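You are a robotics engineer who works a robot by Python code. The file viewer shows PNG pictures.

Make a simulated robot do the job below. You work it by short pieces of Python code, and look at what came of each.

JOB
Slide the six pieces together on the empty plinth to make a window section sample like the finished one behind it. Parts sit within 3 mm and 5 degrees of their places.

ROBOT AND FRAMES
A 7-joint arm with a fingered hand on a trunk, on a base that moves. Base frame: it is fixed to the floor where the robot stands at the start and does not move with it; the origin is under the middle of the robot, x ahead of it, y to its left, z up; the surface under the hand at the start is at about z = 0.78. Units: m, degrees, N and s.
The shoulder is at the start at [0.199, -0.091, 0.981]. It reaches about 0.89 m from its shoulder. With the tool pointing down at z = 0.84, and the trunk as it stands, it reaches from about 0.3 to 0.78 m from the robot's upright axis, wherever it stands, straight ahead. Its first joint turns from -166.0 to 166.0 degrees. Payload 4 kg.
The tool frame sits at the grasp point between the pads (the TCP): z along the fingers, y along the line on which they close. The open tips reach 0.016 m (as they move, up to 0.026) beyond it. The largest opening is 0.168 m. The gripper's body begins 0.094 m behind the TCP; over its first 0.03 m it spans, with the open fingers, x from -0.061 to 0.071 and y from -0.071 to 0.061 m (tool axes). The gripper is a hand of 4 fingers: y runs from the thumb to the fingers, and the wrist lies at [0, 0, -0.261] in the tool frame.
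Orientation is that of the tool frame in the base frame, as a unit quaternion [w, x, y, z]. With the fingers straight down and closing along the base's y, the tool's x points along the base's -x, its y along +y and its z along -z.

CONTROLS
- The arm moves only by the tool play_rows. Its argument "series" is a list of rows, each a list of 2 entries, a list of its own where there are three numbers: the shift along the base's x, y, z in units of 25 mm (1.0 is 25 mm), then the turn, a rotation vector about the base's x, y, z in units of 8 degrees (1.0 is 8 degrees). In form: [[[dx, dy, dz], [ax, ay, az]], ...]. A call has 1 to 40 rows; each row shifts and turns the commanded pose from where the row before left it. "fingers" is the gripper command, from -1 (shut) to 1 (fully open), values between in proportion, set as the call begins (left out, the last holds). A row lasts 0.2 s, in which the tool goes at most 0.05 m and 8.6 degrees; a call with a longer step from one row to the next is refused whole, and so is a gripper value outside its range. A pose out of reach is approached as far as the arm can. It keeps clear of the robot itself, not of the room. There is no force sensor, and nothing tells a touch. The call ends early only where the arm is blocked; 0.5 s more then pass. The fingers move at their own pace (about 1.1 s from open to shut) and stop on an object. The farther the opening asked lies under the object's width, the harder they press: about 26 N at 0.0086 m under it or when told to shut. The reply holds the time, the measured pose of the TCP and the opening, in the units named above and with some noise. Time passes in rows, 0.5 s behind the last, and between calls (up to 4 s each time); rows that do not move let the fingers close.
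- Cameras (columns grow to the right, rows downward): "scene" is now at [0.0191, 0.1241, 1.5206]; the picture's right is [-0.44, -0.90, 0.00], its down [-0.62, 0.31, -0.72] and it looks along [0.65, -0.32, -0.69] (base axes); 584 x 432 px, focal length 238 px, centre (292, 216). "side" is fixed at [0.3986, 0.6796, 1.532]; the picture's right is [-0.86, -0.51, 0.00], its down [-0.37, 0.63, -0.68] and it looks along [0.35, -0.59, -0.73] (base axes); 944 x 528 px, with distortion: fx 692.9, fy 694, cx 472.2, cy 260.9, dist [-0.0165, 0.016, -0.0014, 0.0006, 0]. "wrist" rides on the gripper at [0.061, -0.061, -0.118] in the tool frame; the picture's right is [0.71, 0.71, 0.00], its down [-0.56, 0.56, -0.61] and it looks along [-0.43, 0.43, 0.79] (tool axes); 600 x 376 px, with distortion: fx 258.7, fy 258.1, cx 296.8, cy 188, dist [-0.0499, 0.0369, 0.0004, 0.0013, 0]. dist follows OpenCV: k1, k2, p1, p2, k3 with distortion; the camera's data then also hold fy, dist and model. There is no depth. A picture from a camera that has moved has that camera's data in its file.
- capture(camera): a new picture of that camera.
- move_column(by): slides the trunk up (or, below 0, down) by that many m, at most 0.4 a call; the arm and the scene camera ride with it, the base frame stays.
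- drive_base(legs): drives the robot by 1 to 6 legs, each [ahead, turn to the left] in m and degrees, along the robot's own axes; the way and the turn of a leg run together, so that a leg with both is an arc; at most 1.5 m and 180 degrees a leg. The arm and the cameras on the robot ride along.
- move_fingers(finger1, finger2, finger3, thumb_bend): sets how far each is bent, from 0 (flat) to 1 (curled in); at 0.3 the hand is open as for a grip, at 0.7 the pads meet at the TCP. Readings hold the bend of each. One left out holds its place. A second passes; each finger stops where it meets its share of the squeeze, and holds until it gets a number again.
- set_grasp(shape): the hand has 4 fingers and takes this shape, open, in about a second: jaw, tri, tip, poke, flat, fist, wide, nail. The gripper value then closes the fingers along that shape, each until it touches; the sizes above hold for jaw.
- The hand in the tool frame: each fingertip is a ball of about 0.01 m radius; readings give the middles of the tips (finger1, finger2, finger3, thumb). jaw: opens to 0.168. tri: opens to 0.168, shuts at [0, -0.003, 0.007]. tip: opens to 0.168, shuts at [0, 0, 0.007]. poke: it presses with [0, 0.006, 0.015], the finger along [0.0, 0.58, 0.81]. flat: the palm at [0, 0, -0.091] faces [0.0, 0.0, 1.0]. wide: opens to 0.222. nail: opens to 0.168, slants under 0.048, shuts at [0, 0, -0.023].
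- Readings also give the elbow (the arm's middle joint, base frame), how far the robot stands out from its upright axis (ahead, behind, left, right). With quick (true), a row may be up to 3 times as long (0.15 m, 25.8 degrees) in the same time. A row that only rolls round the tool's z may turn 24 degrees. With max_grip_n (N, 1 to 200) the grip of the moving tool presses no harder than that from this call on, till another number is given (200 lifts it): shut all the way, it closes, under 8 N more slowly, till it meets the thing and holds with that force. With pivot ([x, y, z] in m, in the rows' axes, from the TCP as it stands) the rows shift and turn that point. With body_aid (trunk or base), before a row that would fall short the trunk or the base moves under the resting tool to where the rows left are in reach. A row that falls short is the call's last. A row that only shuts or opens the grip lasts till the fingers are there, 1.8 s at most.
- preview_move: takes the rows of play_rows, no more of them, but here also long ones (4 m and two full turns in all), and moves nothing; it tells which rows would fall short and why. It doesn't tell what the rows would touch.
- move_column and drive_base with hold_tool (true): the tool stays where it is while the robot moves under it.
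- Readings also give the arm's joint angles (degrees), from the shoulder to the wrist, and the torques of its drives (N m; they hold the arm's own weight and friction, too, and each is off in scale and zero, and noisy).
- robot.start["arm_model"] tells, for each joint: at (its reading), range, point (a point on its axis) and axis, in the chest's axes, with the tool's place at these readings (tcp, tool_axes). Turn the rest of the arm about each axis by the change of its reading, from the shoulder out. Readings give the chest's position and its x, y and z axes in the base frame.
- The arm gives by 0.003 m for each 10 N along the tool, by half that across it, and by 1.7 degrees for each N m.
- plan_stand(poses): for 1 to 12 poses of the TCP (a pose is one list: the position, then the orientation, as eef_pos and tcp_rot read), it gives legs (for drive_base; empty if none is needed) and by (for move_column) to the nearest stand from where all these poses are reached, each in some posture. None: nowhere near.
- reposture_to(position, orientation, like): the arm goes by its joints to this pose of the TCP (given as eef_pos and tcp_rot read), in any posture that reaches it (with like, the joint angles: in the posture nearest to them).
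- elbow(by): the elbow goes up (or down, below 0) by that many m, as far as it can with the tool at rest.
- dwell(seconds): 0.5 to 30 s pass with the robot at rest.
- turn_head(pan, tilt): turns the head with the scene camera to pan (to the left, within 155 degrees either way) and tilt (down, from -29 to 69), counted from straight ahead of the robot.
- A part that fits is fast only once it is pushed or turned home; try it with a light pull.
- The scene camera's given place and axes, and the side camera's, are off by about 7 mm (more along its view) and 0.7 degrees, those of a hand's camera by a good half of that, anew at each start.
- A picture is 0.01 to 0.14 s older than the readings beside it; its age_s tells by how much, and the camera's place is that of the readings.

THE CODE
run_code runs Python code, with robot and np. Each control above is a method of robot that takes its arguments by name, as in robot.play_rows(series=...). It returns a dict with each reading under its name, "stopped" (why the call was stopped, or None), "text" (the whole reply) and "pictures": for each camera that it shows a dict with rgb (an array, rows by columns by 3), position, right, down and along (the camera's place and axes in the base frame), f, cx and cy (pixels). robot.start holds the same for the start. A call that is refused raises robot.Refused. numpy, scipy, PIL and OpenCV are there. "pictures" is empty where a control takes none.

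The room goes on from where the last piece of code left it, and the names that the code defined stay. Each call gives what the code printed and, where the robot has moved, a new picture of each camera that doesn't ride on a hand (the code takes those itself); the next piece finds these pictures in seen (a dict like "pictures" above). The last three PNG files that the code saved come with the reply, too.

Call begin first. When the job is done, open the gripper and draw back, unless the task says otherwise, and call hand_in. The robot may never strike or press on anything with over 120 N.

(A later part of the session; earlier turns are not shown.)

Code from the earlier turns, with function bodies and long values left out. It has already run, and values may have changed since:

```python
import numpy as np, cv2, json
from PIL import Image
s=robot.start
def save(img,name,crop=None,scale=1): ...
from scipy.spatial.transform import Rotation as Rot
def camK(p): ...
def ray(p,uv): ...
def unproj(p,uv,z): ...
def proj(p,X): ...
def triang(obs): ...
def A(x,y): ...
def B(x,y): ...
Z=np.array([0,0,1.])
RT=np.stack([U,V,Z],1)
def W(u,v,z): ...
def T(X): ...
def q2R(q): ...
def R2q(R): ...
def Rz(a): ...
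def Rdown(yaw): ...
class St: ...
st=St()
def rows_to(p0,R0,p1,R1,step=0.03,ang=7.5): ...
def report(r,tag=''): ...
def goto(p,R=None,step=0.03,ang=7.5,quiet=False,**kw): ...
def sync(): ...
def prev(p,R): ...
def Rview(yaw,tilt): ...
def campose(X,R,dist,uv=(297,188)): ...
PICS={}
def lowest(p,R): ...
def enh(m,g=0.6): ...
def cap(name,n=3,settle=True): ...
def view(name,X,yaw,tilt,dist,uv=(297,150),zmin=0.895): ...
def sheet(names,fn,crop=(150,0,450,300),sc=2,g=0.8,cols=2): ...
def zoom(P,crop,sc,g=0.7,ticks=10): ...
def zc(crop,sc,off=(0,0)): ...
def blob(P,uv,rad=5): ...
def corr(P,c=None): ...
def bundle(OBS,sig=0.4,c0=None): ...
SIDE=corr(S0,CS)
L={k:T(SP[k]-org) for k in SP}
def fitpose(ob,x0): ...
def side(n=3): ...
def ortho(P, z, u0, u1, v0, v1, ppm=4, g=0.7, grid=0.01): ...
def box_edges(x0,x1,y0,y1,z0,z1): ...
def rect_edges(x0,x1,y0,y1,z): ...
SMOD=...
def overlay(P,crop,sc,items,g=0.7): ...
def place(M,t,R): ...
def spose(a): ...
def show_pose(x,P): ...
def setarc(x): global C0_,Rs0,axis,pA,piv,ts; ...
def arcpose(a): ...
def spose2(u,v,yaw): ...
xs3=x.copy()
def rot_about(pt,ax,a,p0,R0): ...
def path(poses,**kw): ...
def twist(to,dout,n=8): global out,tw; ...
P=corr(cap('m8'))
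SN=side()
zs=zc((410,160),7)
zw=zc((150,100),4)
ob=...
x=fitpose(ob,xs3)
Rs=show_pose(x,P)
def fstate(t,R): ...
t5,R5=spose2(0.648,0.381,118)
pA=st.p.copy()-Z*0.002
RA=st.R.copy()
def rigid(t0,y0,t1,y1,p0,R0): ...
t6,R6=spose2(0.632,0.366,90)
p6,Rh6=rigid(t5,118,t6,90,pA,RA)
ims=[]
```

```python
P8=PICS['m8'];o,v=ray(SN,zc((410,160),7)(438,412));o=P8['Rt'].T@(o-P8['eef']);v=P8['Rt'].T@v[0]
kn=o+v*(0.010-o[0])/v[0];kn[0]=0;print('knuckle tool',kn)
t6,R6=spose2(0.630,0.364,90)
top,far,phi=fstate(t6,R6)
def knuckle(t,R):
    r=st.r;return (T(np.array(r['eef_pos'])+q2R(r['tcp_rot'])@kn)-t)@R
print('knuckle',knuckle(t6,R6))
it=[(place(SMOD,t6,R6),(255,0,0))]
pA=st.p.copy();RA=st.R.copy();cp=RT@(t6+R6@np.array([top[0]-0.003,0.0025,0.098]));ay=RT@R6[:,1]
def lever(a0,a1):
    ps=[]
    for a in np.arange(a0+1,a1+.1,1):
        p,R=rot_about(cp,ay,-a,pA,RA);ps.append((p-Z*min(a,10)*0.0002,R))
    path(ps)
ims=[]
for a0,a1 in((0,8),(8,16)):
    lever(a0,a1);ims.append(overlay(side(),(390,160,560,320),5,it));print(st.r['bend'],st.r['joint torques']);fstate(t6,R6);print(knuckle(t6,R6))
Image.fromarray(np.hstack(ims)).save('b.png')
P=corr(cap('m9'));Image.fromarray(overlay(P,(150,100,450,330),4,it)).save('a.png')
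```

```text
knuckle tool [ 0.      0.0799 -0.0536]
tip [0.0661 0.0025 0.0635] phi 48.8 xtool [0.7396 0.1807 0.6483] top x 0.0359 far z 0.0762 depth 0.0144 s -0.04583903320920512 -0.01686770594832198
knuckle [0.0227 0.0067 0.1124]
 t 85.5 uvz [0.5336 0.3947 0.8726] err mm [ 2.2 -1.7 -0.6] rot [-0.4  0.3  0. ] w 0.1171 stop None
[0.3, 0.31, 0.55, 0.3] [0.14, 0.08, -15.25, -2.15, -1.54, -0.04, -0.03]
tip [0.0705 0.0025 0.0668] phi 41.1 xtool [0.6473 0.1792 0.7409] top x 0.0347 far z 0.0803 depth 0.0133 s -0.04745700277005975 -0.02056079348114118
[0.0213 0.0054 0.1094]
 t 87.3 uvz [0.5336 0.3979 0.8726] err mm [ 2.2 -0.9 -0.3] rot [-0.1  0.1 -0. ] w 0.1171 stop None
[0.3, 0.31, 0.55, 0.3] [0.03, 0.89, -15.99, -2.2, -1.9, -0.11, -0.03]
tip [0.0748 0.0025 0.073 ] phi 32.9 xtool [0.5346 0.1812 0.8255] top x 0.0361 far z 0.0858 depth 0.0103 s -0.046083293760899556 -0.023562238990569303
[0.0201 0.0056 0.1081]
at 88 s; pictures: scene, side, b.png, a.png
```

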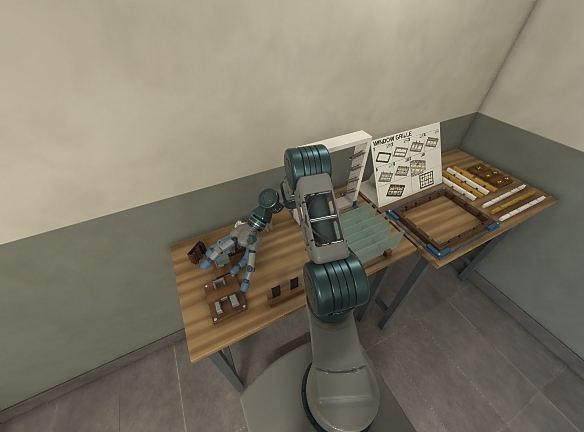

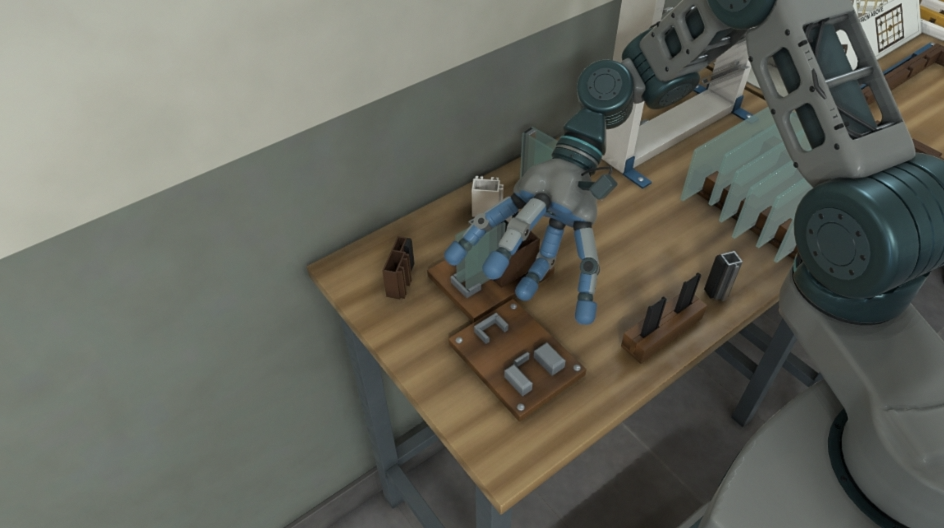

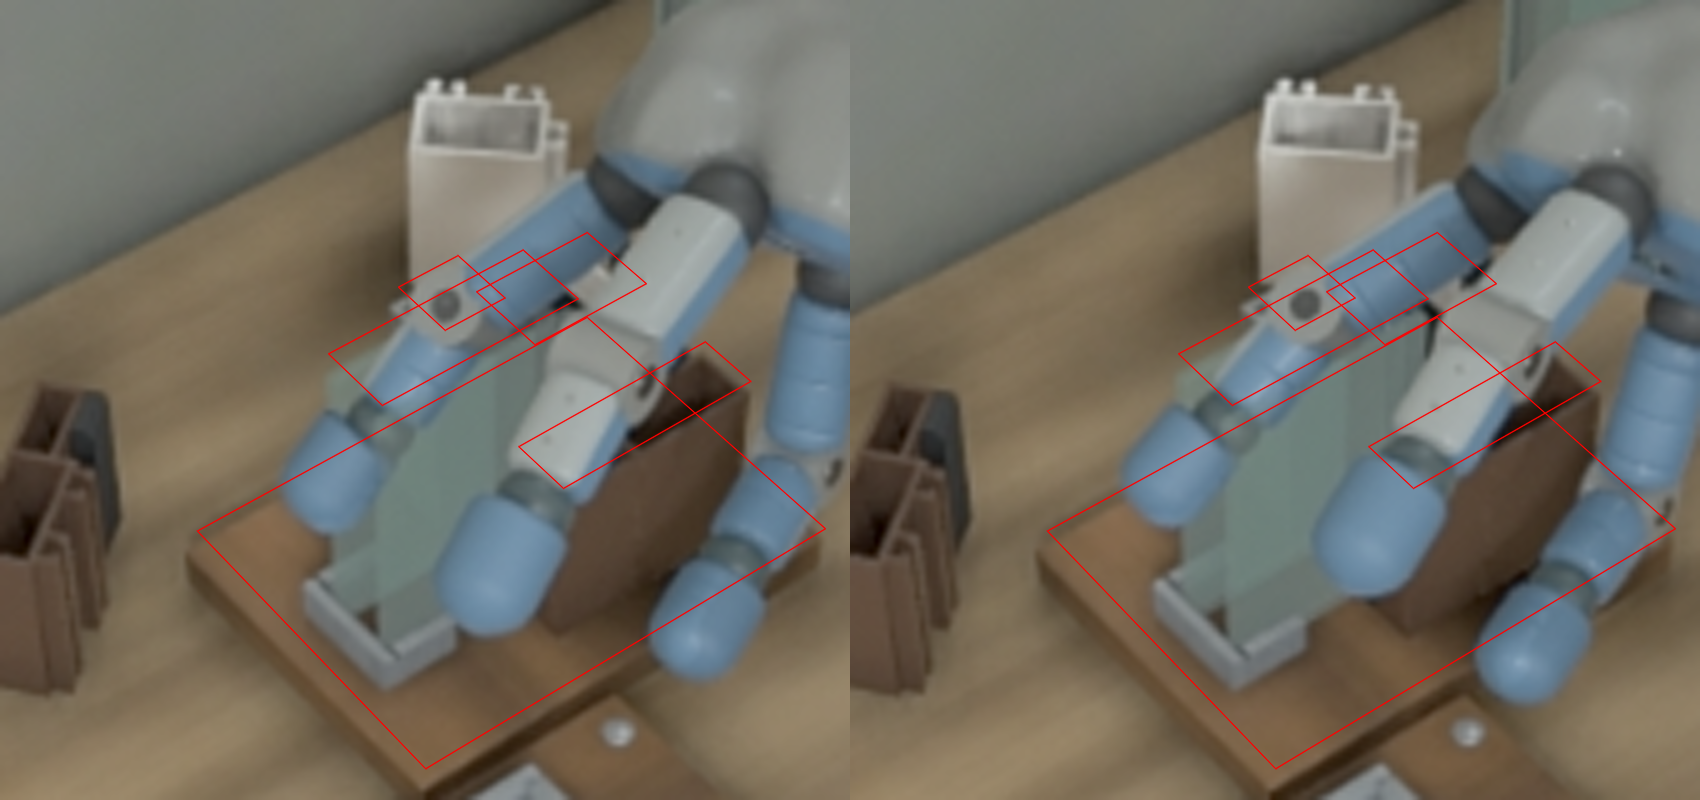

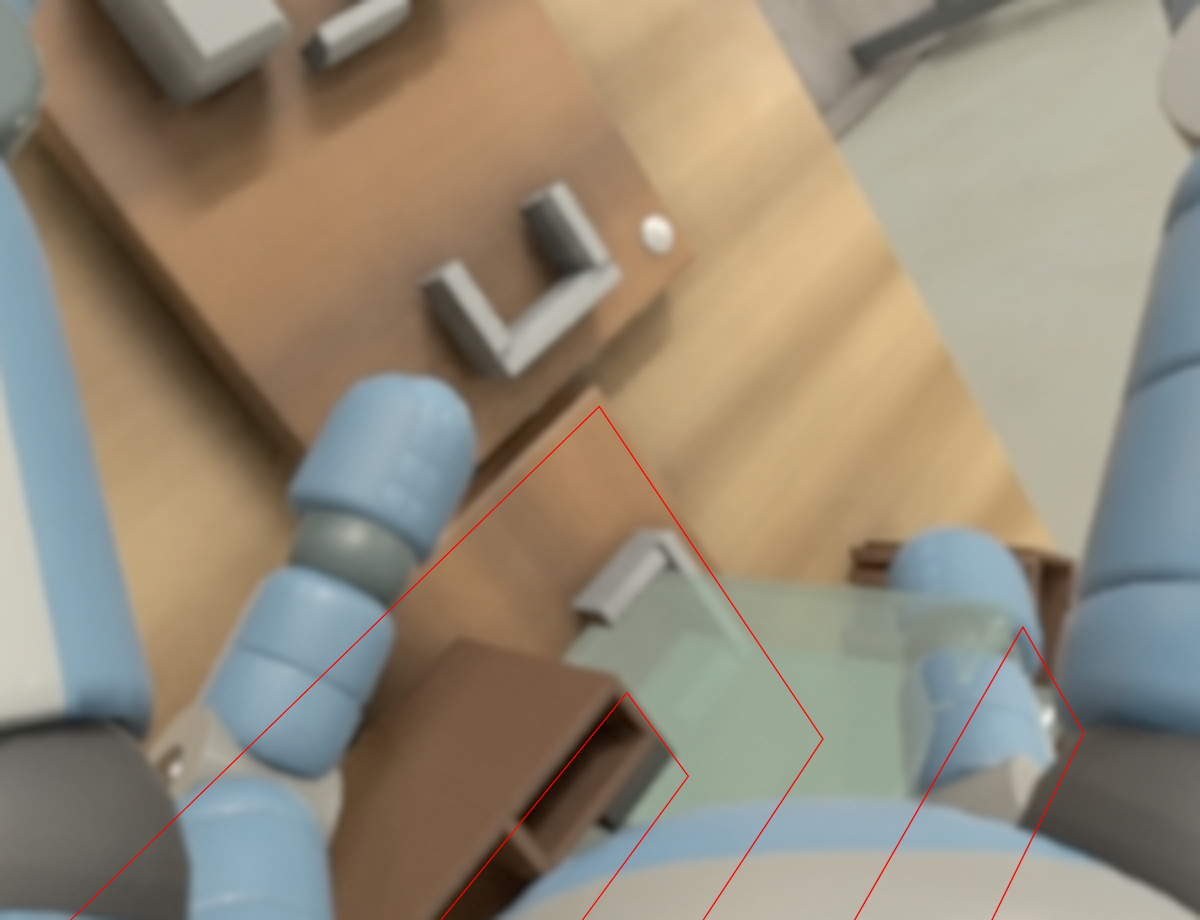

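```python
t6,R6=spose2(0.6268,0.3645,90);it=[(place(SMOD,t6,R6),(255,0,0))]
def rock(pt,a0,a1,down=0.0,amax=30):
    ps=[];n=int(abs(a1-a0)/1.3)+1
    for a in np.linspace(a0,a1,n+1)[1:]:
        p,R=rot_about(RT@(t6+R6@pt),RT@R6[:,1],a,pA,RA);ps.append((p-Z*down*abs(a)/amax,R))
    path(ps)
top,far,phi=fstate(t6,R6);pA=st.p.copy();RA=st.R.copy();ims=[];fp=far.copy()
for a0,a1 in((0,15),(15,30)):
    rock(fp,a0,a1,0.002);ims.append(overlay(side(),(390,160,560,320),5,it));print(st.r['bend']);fstate(t6,R6);print(knuckle(t6,R6))
Image.fromarray(np.hstack(ims)).save('b.png')
P=corr(cap('m10'));Image.fromarray(overlay(P,(150,100,450,330),4,it)).save('a.png')
```

```text
tip [0.0734 0.0025 0.0728] phi 33.0 xtool [0.5359 0.1823 0.8244] top x 0.0347 far z 0.0848 depth 0.0111 s -0.04616332171687312 -0.02194501728996942
 t 90.6 uvz [0.5323 0.3987 0.8755] err mm [ 0.9  0.6 -2. ] rot [ 0.   0.4 -0.1] w 0.1171 stop None
[0.3, 0.3, 0.55, 0.3]
tip [0.0717 0.0025 0.0661] phi 47.7 xtool [0.7284 0.1768 0.6619] top x 0.0427 far z 0.0844 depth 0.0091 s -0.04316678968692508 -0.024815547357493868
[0.0282 0.0035 0.1131]
 t 93.5 uvz [0.5319 0.3992 0.8809] err mm [ 0.5  0.3 -1.1] rot [-0.1  0.5 -0.1] w 0.1171 stop None
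[0.3, 0.3, 0.55, 0.3]
tip [0.067  0.0025 0.062 ] phi 62.8 xtool [0.8752 0.1774 0.4501] top x 0.0485 far z 0.0854 depth 0.0058 s -0.04047708787214335 -0.026260417774985056
[0.037  0.0039 0.1188]
at 94 s; pictures: scene, side, b.png, a.png
```

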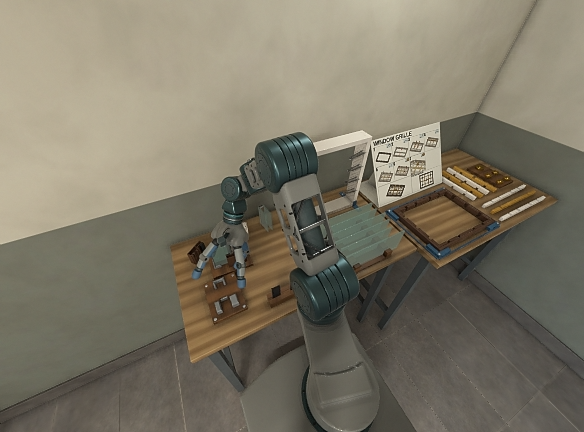

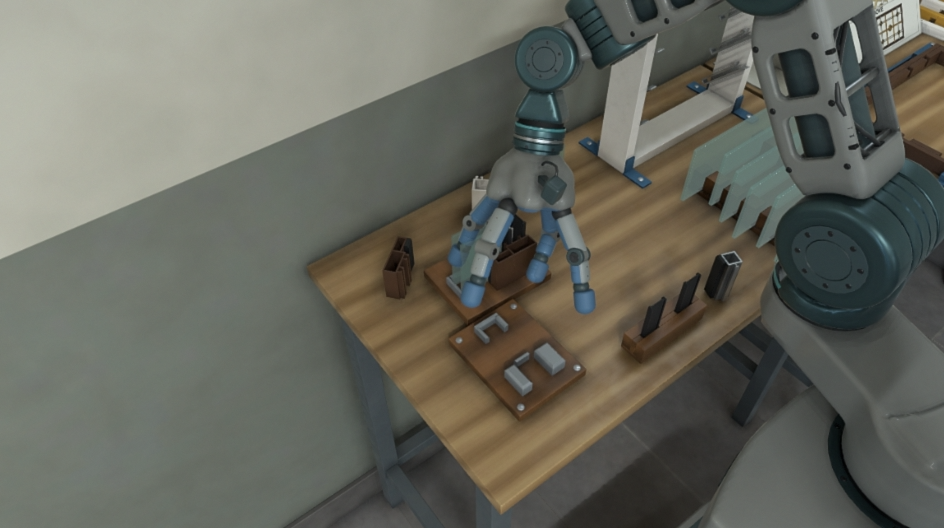

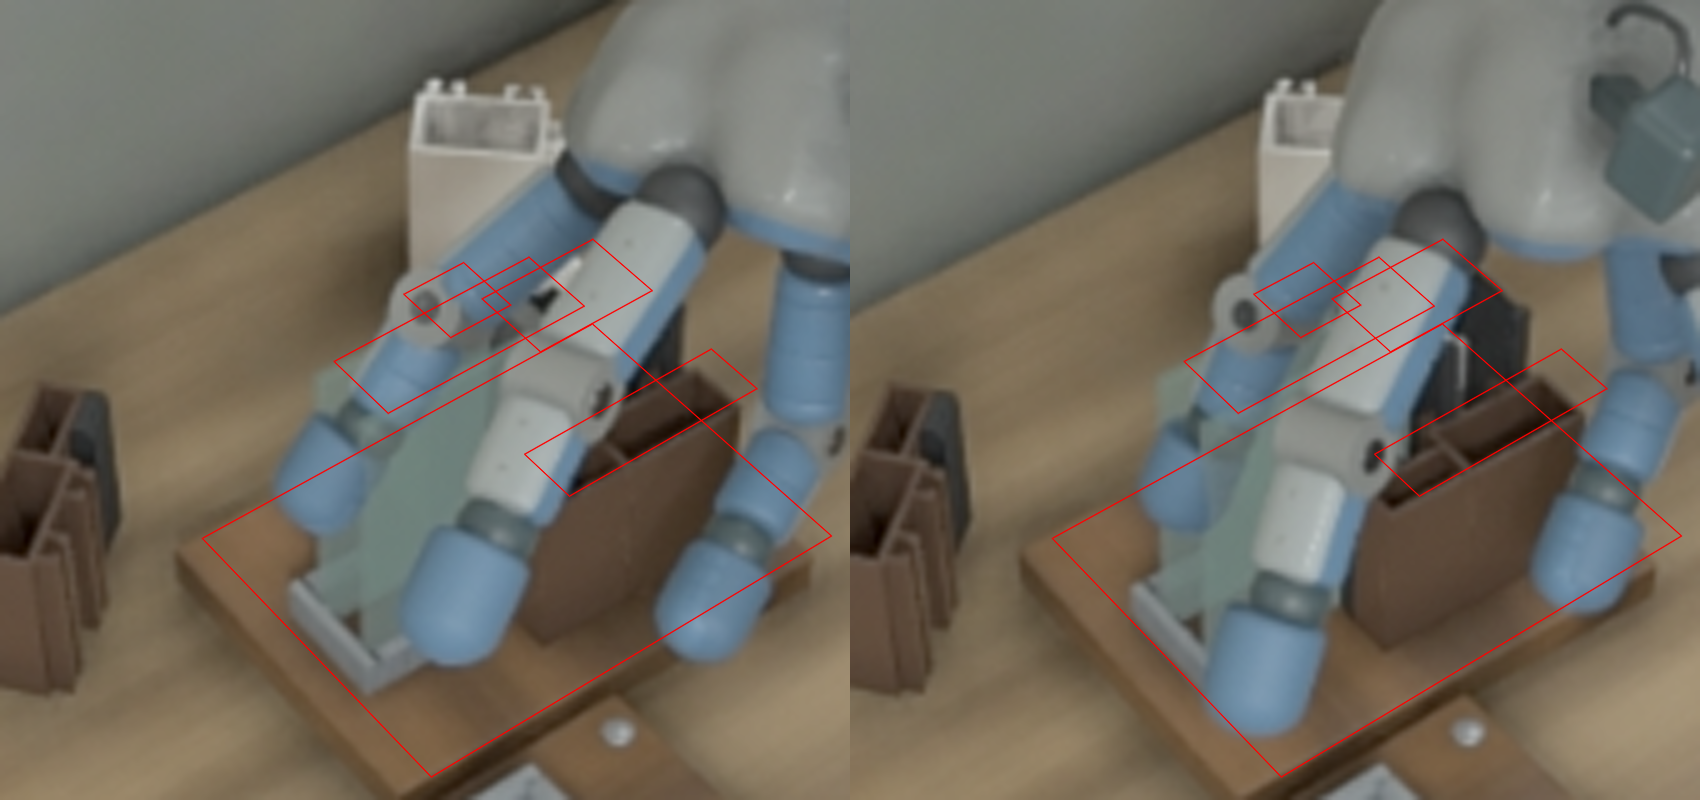

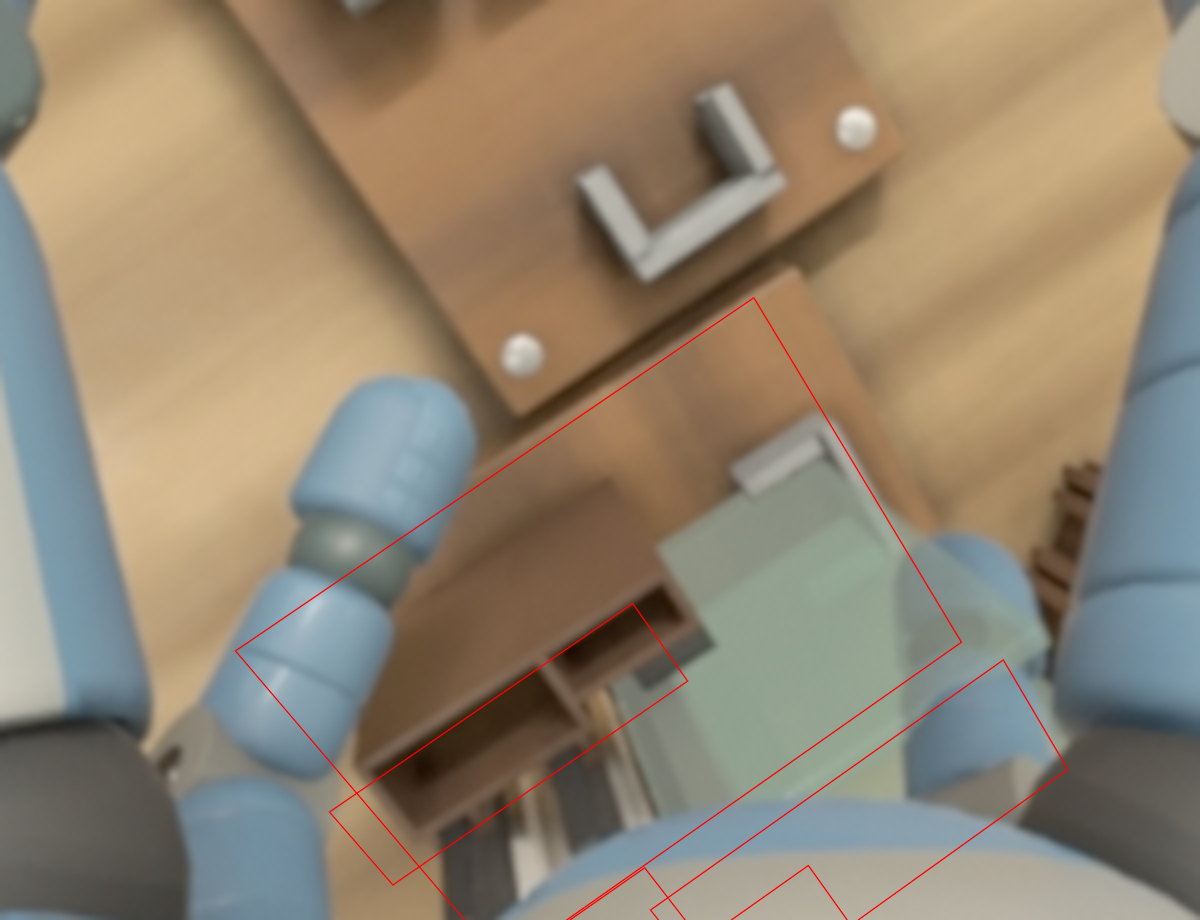

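```python
AM=s['arm_model']
def fk(r):
    q=np.array(r['joint angles'])-np.array(AM['at']);R=np.eye(3);t=np.zeros(3);pts=[]
    for i in range(7):
        p=np.array(AM['point'][i]);a=np.array(AM['axis'][i]);pts.append(R@p+t)
        Ri=Rot.from_rotvec(a/np.linalg.norm(a)*np.radians(q[i])).as_matrix();t=t+R@(p-Ri@p);R=R@Ri
    pts.append(R@np.array(AM['tcp'])+t)
    C=np.array(r['chest axes']).T
    return T(np.array(pts)@C.T+np.array(r['chest position']))
print(fk(st.r),T(st.r['eef_pos']),st.r['joint angles'])
for n,a in[('post front',A(790,215)),('post back',A(716,165))]:print(n,T(unproj(SIDE,a,0.783)))
S1=corr(PICS['s1']);S2=corr(PICS['s2'])
X,e=triang([(SIDE,A(1003,150)),(S1,(374/2,312/2)),(S2,(150+78/2,288/2))]);print('rack pane top',T(X),e)
print('table back edge',T(unproj(S2,(300,246),0.781)),T(unproj(SIDE,(307,267),0.781)))
t6,R6=spose2(0.6245,0.3725,90);it=[(place(SMOD,t6,R6),(255,0,0))]
Image.fromarray(overlay(P,(150,100,450,330),3,it)).save('a.png');top,far,phi=fstate(t6,R6);print(knuckle(t6,R6))
```

```text
[[0.0979 0.2677 0.9127]
 [0.258  0.2237 0.9926]
 [0.258  0.2237 1.0724]
 [0.4114 0.2346 1.2879]
 [0.5767 0.2462 1.1515]
 [0.6104 0.2972 1.1083]
 [0.5893 0.3243 1.0474]
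 [0.5317 0.3982 0.8813]] [0.5319 0.3991 0.8808] [14.9, -19.4, 27.7, 111.4, -40.4, 51.0, 19.3]
post front [0.6708 0.0538 0.783 ]
post back [0.7278 0.0558 0.783 ]
rack pane top [0.5291 0.0742 0.8872] [array([ 0.5, 22.2]), array([-12.5, -13.5]), array([-1.5, 43.8])]
table back edge [0.81  0.171 0.781] [0.8024 0.5756 0.781 ]
tip [0.0584 0.0025 0.0623] phi 62.7 xtool [0.8743 0.1779 0.4516] top x 0.0399 far z 0.0688 depth 0.0134 s -0.040228889894401855 -0.007391318640094843
[0.029  0.0015 0.1186]
at 94 s; pictures: a.png
```

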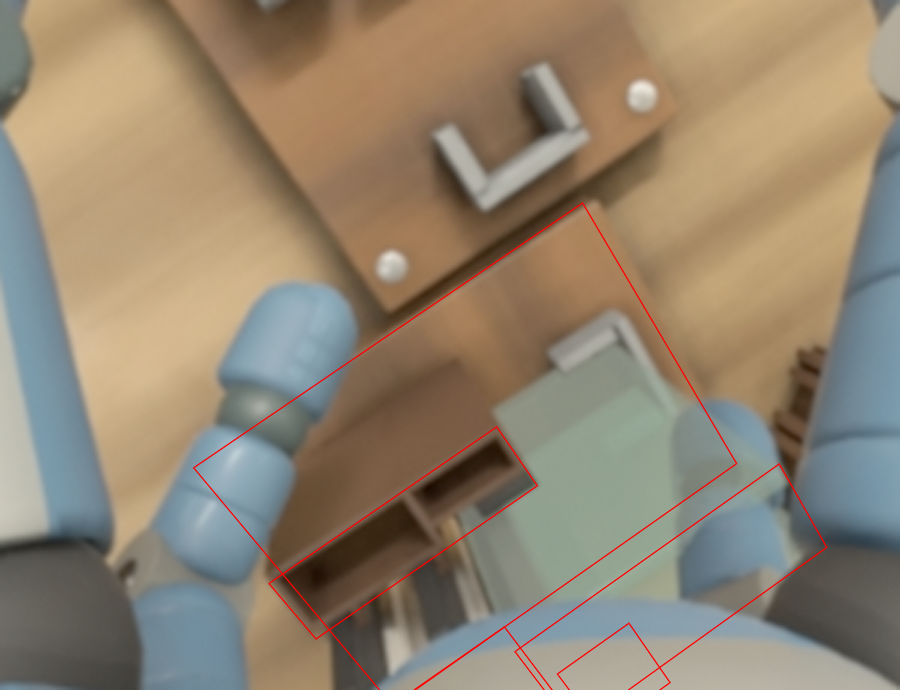

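```python
t6,R6=spose2(0.6243,0.3745,90);it=[(place(SMOD,t6,R6),(255,0,0))]
top,far,phi=fstate(t6,R6);pA=st.p.copy();RA=st.R.copy();ims=[]
rock(top,0,-30,0.001);fstate(t6,R6);print(knuckle(t6,R6))
ims.append(overlay(side(),(390,160,560,320),5,it))
k=knuckle(t6,R6);pA=st.p.copy();RA=st.R.copy()
rock(np.array([k[0]+0.004,0.0025,0.102]),0,-13,0.001,13);fstate(t6,R6);print(knuckle(t6,R6),st.r['bend'],st.r['joint torques'])
ims.append(overlay(side(),(390,160,560,320),5,it));print(fk(st.r),st.r['joint angles'])
Image.fromarray(np.hstack(ims)).save('b.png')
P=corr(cap('m11'));Image.fromarray(overlay(P,(150,100,450,330),4,it)).save('a.png')
```

```text
tip [0.0563 0.0025 0.0623] phi 62.7 xtool [0.8743 0.1779 0.4516] top x 0.0379 far z 0.0649 depth 0.0152 s -0.04018219264307234 -0.002897582167688219
 t 99.4 uvz [0.5347 0.4049 0.8755] err mm [ 3.3 -0.5 -0. ] rot [-0.2  0.1  0. ] w 0.1171 stop None
tip [0.069  0.0025 0.0768] phi 32.9 xtool [0.5346 0.1826 0.8251] top x 0.0364 far z 0.0859 depth 0.0101 s -0.03891405166511722 -0.016711693878091738
[ 0.0167 -0.0012  0.1111]
 t 101.9 uvz [0.533  0.4093 0.8764] err mm [ 1.6 -0.3 -0.9] rot [-0.4  0.2  0.2] w 0.1171 stop None
tip [0.0745 0.0025 0.0864] phi 20.1 xtool [0.338  0.1818 0.9234] top x 0.0428 far z 0.0935 depth 0.0042 s -0.03381854228529742 -0.020789504998755957
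[0.0153 0.0004 0.108 ] [0.3, 0.3, 0.55, 0.3] [-1.31, 1.09, -18.07, -1.83, -2.1, -0.22, -0.06]
[[0.0977 0.2677 0.9127]
 [0.2504 0.2026 0.9927]
 [0.2504 0.2026 1.0725]
 [0.4841 0.1389 1.1793]
 [0.5849 0.1114 0.9919]
 [0.6096 0.1801 0.9755]
 [0.5888 0.2415 0.9491]
 [0.532  0.4087 0.8771]] [22.6, -7.8, 58.4, 102.1, -76.6, 37.9, 4.4]
at 102 s; pictures: scene, side, b.png, a.png
```

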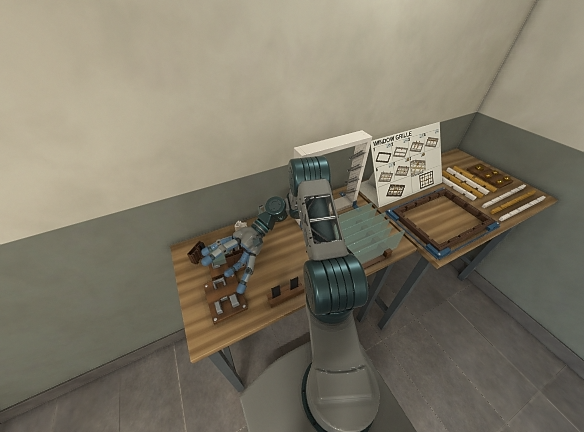

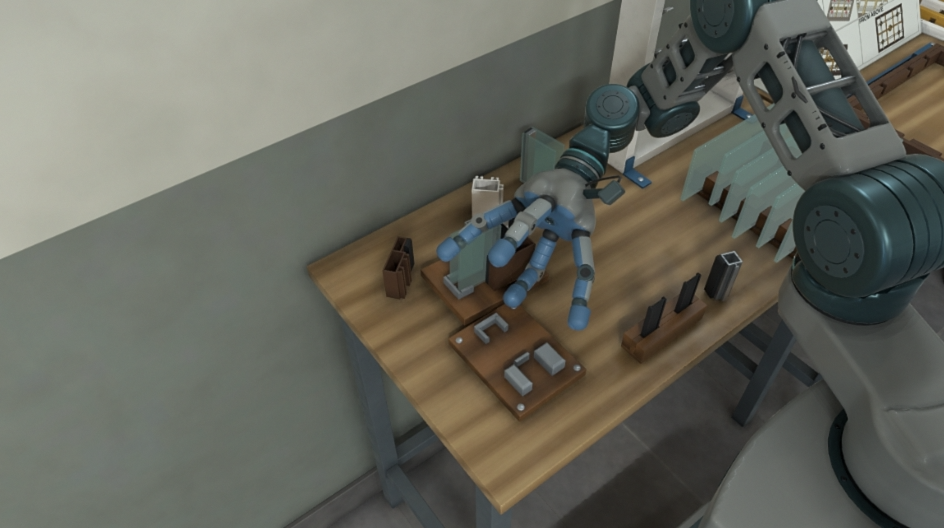

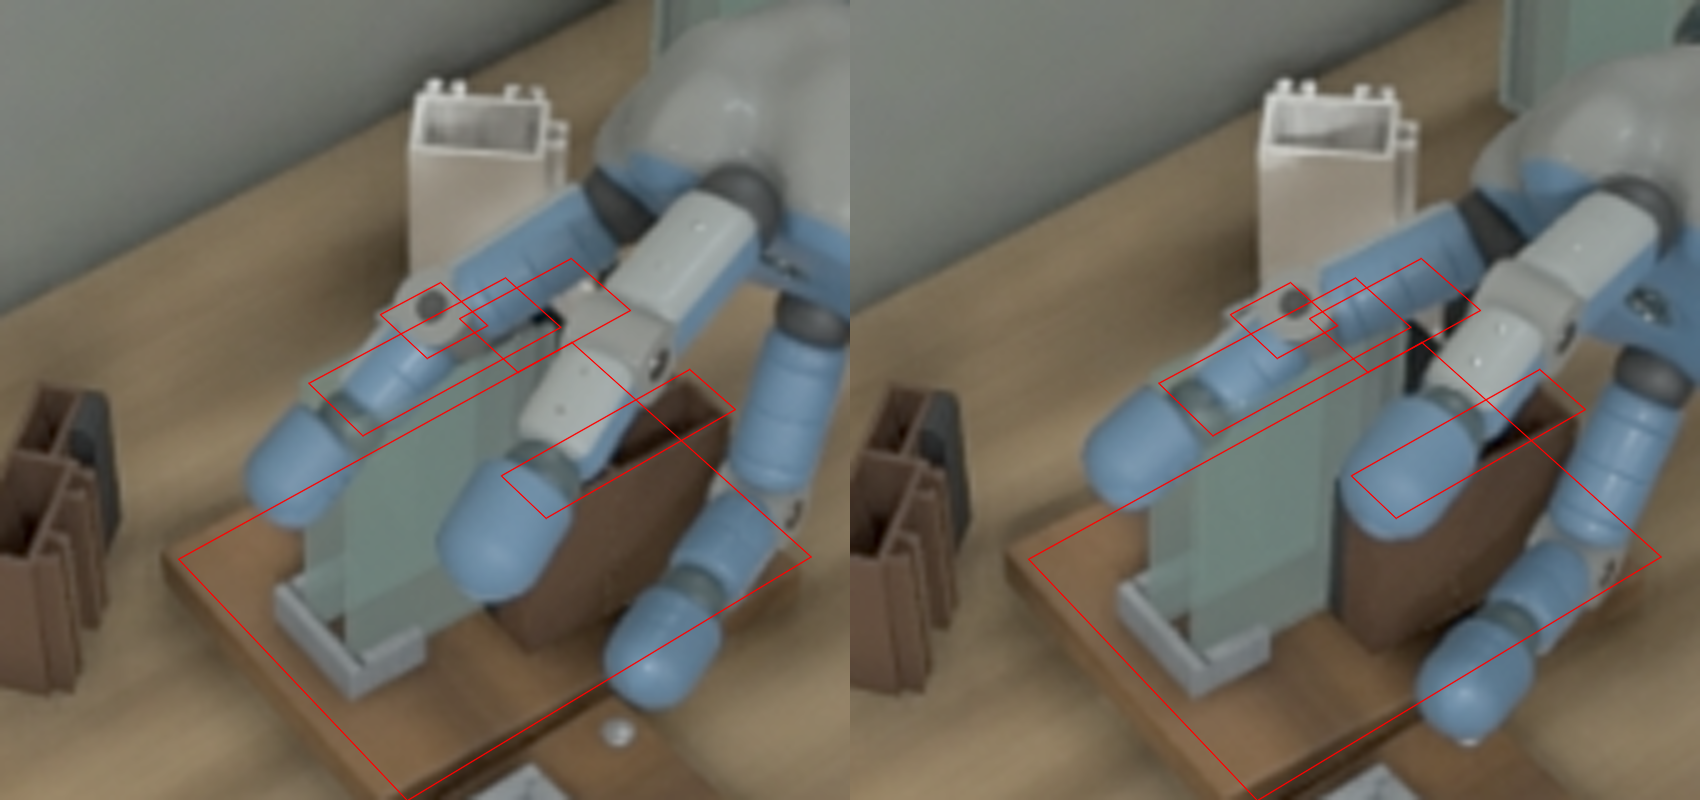

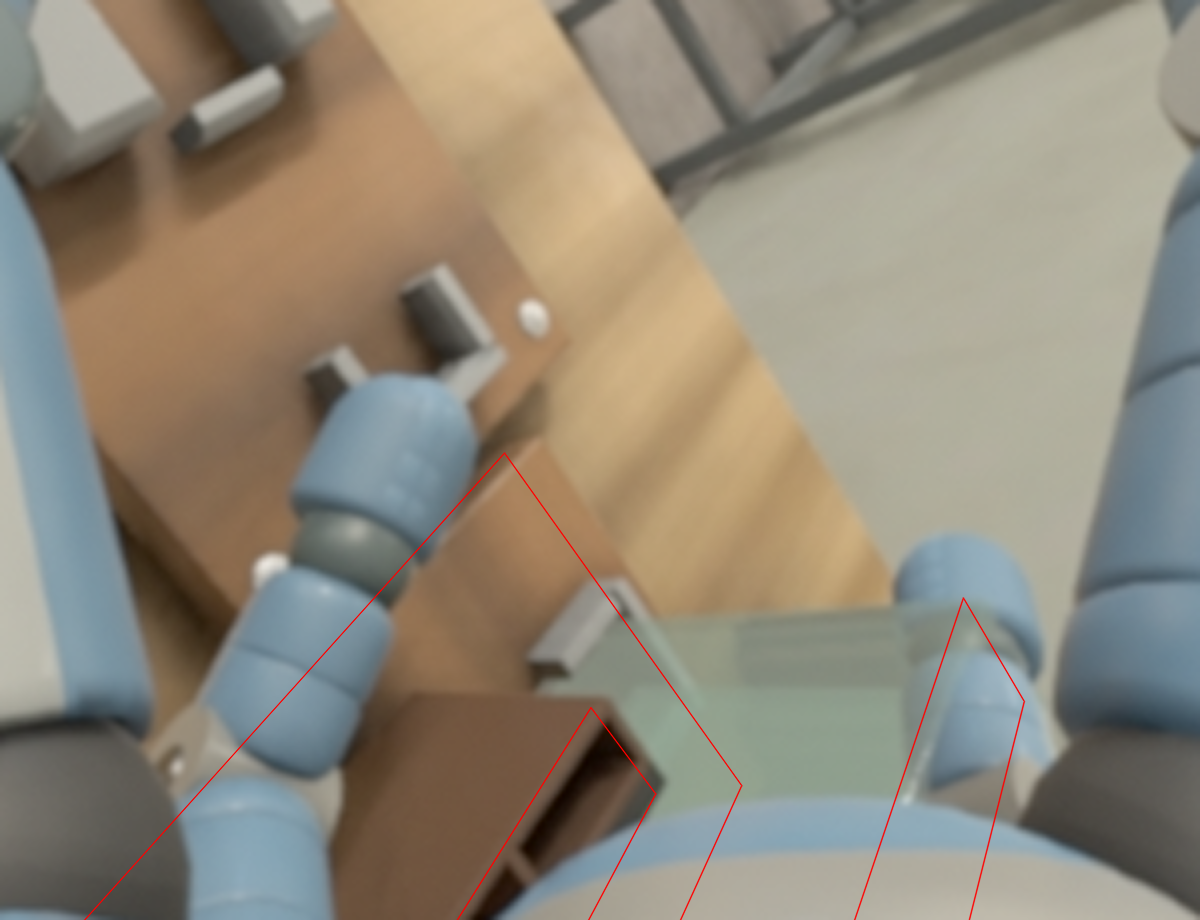

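```python
SN=side();zs=zc((390,160),5,(850,0));zw=zc((150,100),4)
ob=[(SN,'plFR',zs(1003,555)),(SN,'bFLb',zs(1376,652)),(P,'plFL',zw(540,437)),(P,'bFL',zw(610,699)),(P,'bFLb',zw(412,694)),(P,'gFL',zw(985,603))]
x=fitpose(ob,np.r_[t6,0,0,np.pi/2]);Rs=show_pose(x,P);fstate(x[:3],Rs);print(knuckle(x[:3],Rs))
Image.fromarray(zoom(SIDE,(660,70,920,280),5)).save('a.png')
Image.fromarray(np.hstack([zoom(S1,(0,0,220,230),3),zoom(corr(PICS['s3']),(150,190,380,376),3,)[:,:,:].repeat(1,0) if False else np.pad(zoom(corr(PICS['s3']),(150,190,380,376),3),((0,132),(0,0),(0,0)))])).save('b.png')
```

```text
[ 0.6  0.  -0.8  1.3 -1.8  0.2 -0.4 -0.   0.6 -0.   1.3  0. ]
[0.6259 0.3808 0.7944] [90.3381 -2.8969 -0.2729]
[[-0.0059 -1.     -0.0045]
 [ 0.9987 -0.0057 -0.0506]
 [ 0.0505 -0.0048  0.9987]]
bottom plNR [0.6814 0.3093 0.779 ]
bottom plNL [0.5714 0.3087 0.7785]
bottom plFR [0.6805 0.4541 0.7863]
bottom plFL [0.5705 0.4535 0.7858]
tips world [[0.5143 0.4474 0.9601]
 [0.6175 0.4472 0.8798]
 [0.5388 0.4013 0.837 ]
 [0.4439 0.3837 0.8685]] 
in sample frame [[0.0756 0.1104 0.1626]
 [0.0707 0.0077 0.0819]
 [0.0232 0.0868 0.0419]
 [0.0078 0.1816 0.0747]]
tip [0.0726 0.0025 0.0821] phi 23.0 xtool [0.3842 0.1726 0.907 ] top x 0.0351 far z 0.0896 depth 0.0078 s -0.04069930851137438 -0.0190993837057093
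[0.0142 0.0013 0.1066]
at 102 s; pictures: a.png, b.png
```

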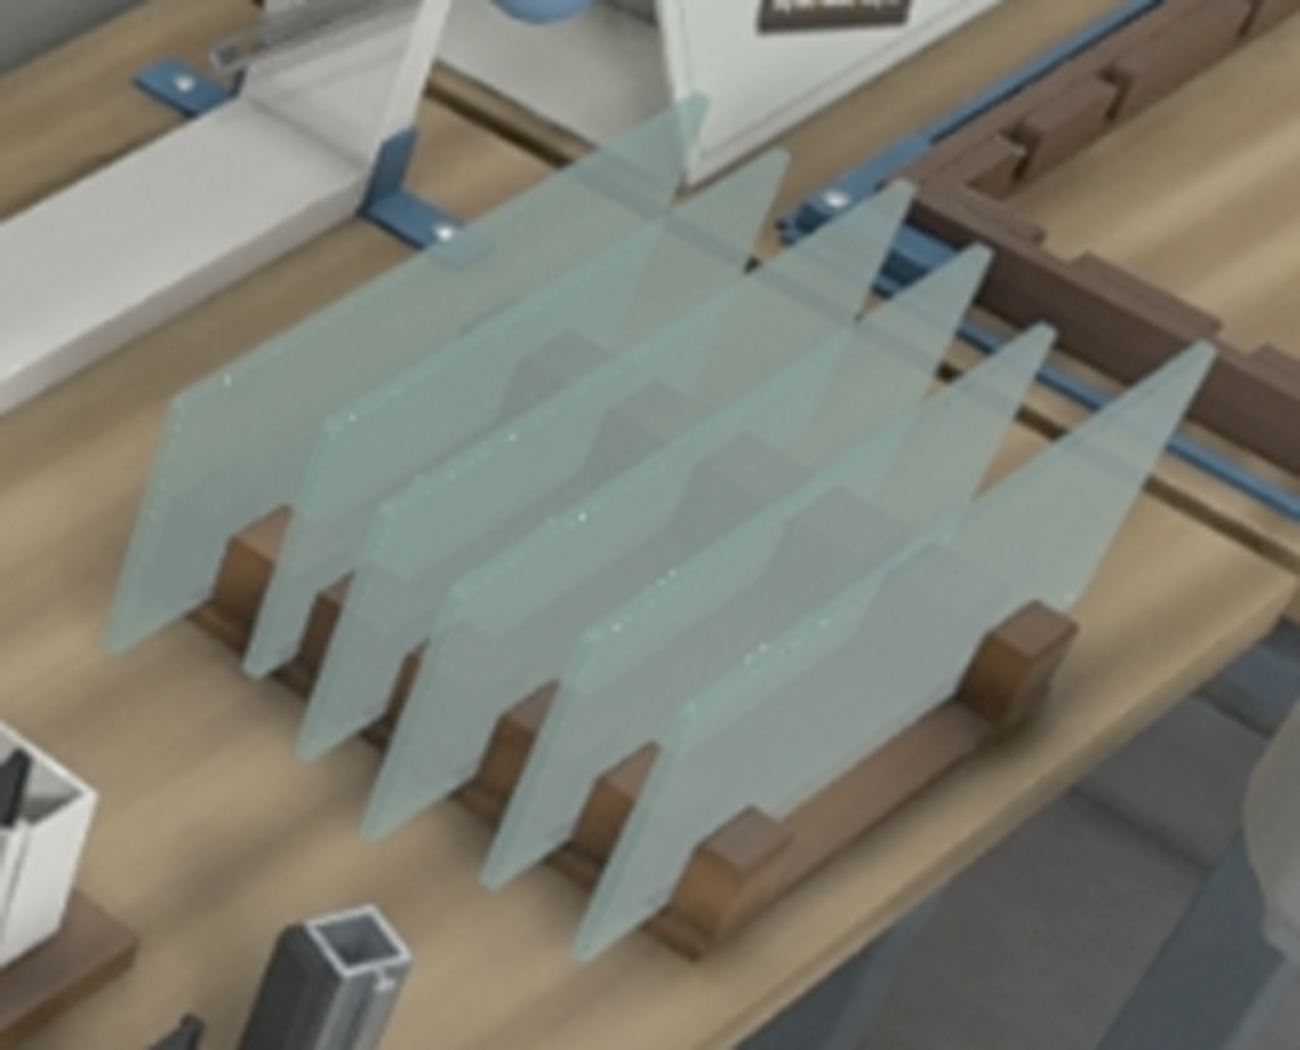

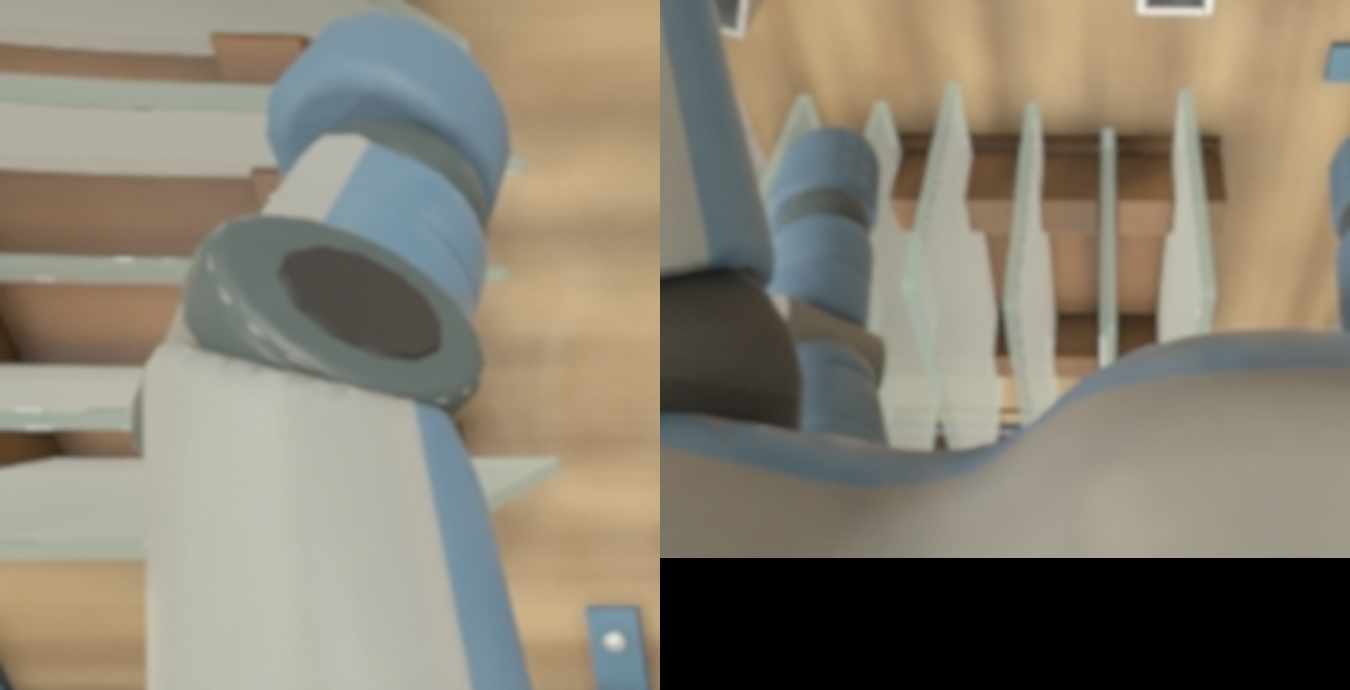

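```python
S3=corr(PICS['s3']);za=zc((660,70),5)
for o in([(SIDE,za(112,652)),(S1,(558/3,461/3)),(S3,(150+(1186-660)/3,190+91/3))],[(SIDE,za(177,400)),(S3,(150+(1208-660)/3,190+300/3))]):
    X,e=triang(o);print(T(X),e)
t6,R6=spose2(0.6259,0.3808,90.3);it=[(place(SMOD,t6,R6),(255,0,0))]
for i in range(4):
    goto(st.p-Z*0.002,step=0.001);st.r=robot.dwell(seconds=0.5);report(st.r);print(knuckle(t6,R6),st.r['bend'],st.r['joint torques'])
P=corr(cap('m12'));Image.fromarray(overlay(P,(150,100,450,330),4,it)).save('a.png')
```

```text
[0.5591 0.0378 0.7907] [array([-0.5, -0.1]), array([-0.6,  0.3]), array([-0.7, -0.2])]
[0.559  0.0404 0.8927] [array([ 0. , -0.2]), array([-0.2, -0.3])]
 t 103.3 uvz [0.5327 0.4095 0.8756] err mm [ 1.2 -0.2  0.3] rot [-0.2  0.1  0.5] w 0.1171 stop None
 t 103.8 uvz [0.5326 0.4093 0.8756] err mm [ 1.2 -0.3  0.3] rot [-0.2  0.2  0.6] w 0.1171 stop None
[0.0096 0.0022 0.1072] [0.3, 0.3, 0.55, 0.3] [0.23, 0.94, -16.4, -1.71, -1.99, -0.16, 0.01]
 t 104.3 uvz [0.533  0.408  0.8741] err mm [ 1.6 -1.6  0.8] rot [-0.2  0.1  0.2] w 0.1171 stop None
 t 104.8 uvz [0.5329 0.4081 0.8741] err mm [ 1.5 -1.6  0.8] rot [-0.4  0.1  0.5] w 0.1171 stop None
[0.0082 0.002  0.1059] [0.3, 0.3, 0.55, 0.3] [-0.31, 0.88, -16.56, -1.54, -2.17, -0.09, -0.04]
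 t 105.4 uvz [0.5325 0.4104 0.8714] err mm [1.1 0.7 0.1] rot [-0.2 -0.1  0.4] w 0.1171 stop None
 t 105.9 uvz [0.5336 0.4092 0.871 ] err mm [ 2.2 -0.4 -0.3] rot [-0.3 -0.2  0.5] w 0.1171 stop None
[0.0093 0.0014 0.1032] [0.3, 0.3, 0.55, 0.3] [0.65, 1.38, -16.09, -1.94, -1.63, -0.15, 0.15]
 t 106.5 uvz [0.5326 0.4084 0.8708] err mm [ 1.1 -1.3  1.5] rot [-0.  -0.5  0.3] w 0.1171 stop None
 t 107.0 uvz [0.5327 0.4084 0.8706] err mm [ 1.2 -1.2  1.3] rot [-0.  -0.7  0.4] w 0.1171 stop None
[0.0082 0.0026 0.1035] [0.3, 0.3, 0.55, 0.3] [0.38, 1.09, -15.16, -1.25, -0.84, -0.1, 0.32]
at 108 s; pictures: scene, side, a.png
```

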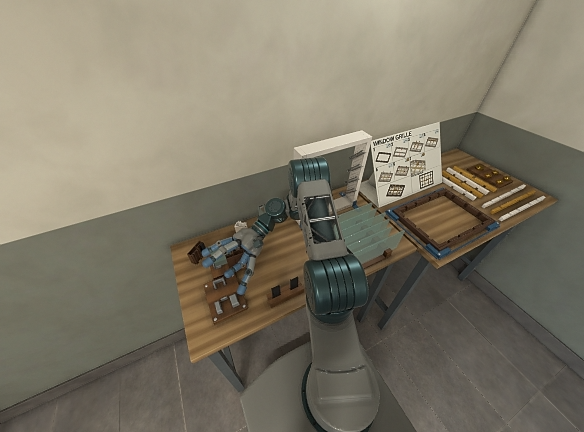

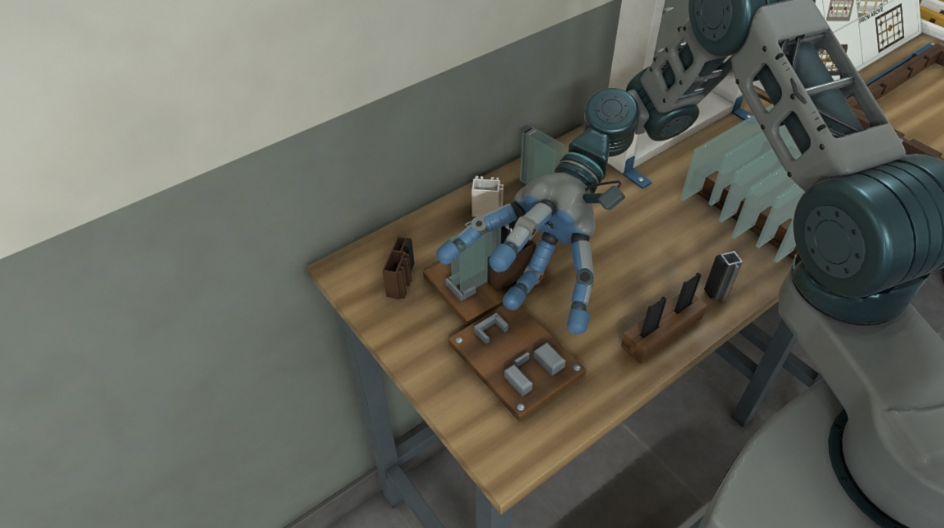

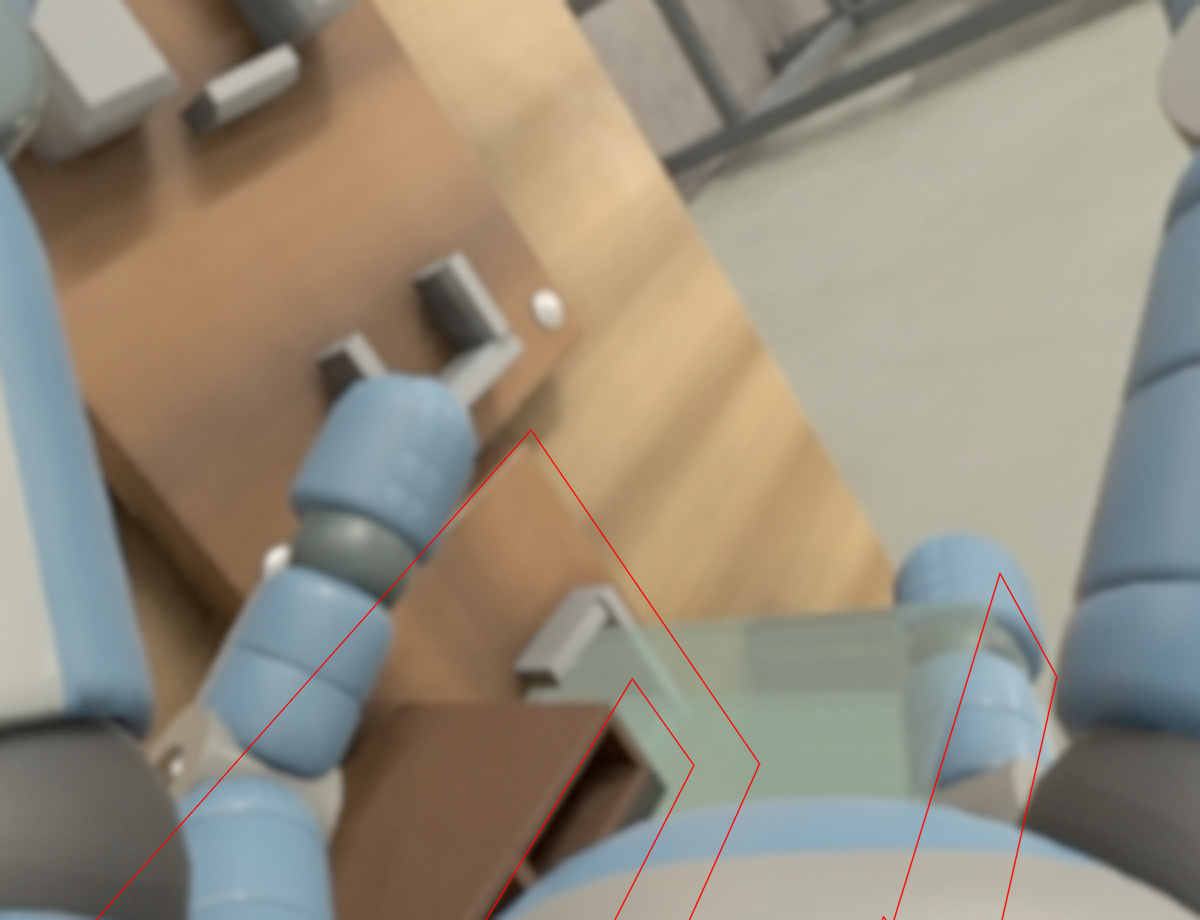

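```python
t6,R6=spose2(0.6259,0.3762,90.3);it=[(place(SMOD,t6,R6),(255,0,0))]
k=knuckle(t6,R6);print(k);pA=st.p.copy();RA=st.R.copy();ims=[]
for a0,a1 in((0,-4),(-4,-8),(-8,-12)):
    rock(np.array([k[0]+0.002,0.0025,0.102]),a0,a1,0.002,12);P=corr(cap('m13'));fstate(t6,R6);print(knuckle(t6,R6),st.r['bend'],st.r['joint torques'],st.r['joint angles'],fk(st.r)[4])
    ims.append(overlay(P,(230,170,450,310),3,it))
Image.fromarray(np.hstack(ims)).save('a.png')
Image.fromarray(overlay(side(),(390,160,560,320),5,it)).save('b.png')
```

```text
[0.0128 0.0026 0.1035]
 t 108.6 uvz [0.5329 0.41   0.8719] err mm [ 1.5 -1.4  1.8] rot [-0.9 -0.6  0.3] w 0.1171 stop None
tip [0.0734 0.0025 0.0852] phi 16.4 xtool [0.2764 0.192  0.9417] top x 0.0299 far z 0.0906 depth 0.0071 s -0.045330522877440965 -0.01920385106351701
[0.0128 0.0027 0.1033] [0.3, 0.3, 0.55, 0.3] [-0.15, 0.83, -15.21, -1.26, -1.34, -0.08, 0.26] [22.6, -7.0, 62.7, 99.9, -79.1, 37.1, 2.2] [0.5839 0.1065 0.9698]
 t 110.2 uvz [0.533  0.4125 0.8717] err mm [ 1.6 -0.5  0.8] rot [-0.3 -0.8 -0.3] w 0.1171 stop None
tip [0.0732 0.0025 0.0888] phi 12.2 xtool [0.2077 0.1934 0.9589] top x 0.0307 far z 0.0927 depth 0.0051 s -0.04344559470735672 -0.018579406992351853
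[0.0128 0.0023 0.1018] [0.3, 0.29, 0.55, 0.3] [-0.36, 0.98, -16.16, -1.34, -1.37, -0.45, 0.25] [22.4, -5.7, 67.0, 97.2, -82.9, 36.4, 1.6] [0.5825 0.1005 0.9483]
 t 111.8 uvz [0.529  0.4135 0.8727] err mm [-2.4 -1.1  0.8] rot [-3.3 -0.4 -0.5] w 0.1171 stop None
tip [0.0767 0.0025 0.0896] phi 11.2 xtool [0.1912 0.1875 0.9635] top x 0.0343 far z 0.0939 depth 0.0040 s -0.04324411197089941 -0.022149560711610665
[0.0133 0.0063 0.1016] [0.3, 0.3, 0.55, 0.3] [-1.16, 0.07, -14.07, -0.45, -1.33, 0.47, 0.19] [12.7, 8.7, 66.4, 100.3, -82.9, 40.6, -1.5] [0.573  0.103  0.9435]
at 112 s; pictures: scene, side, a.png, b.png
```

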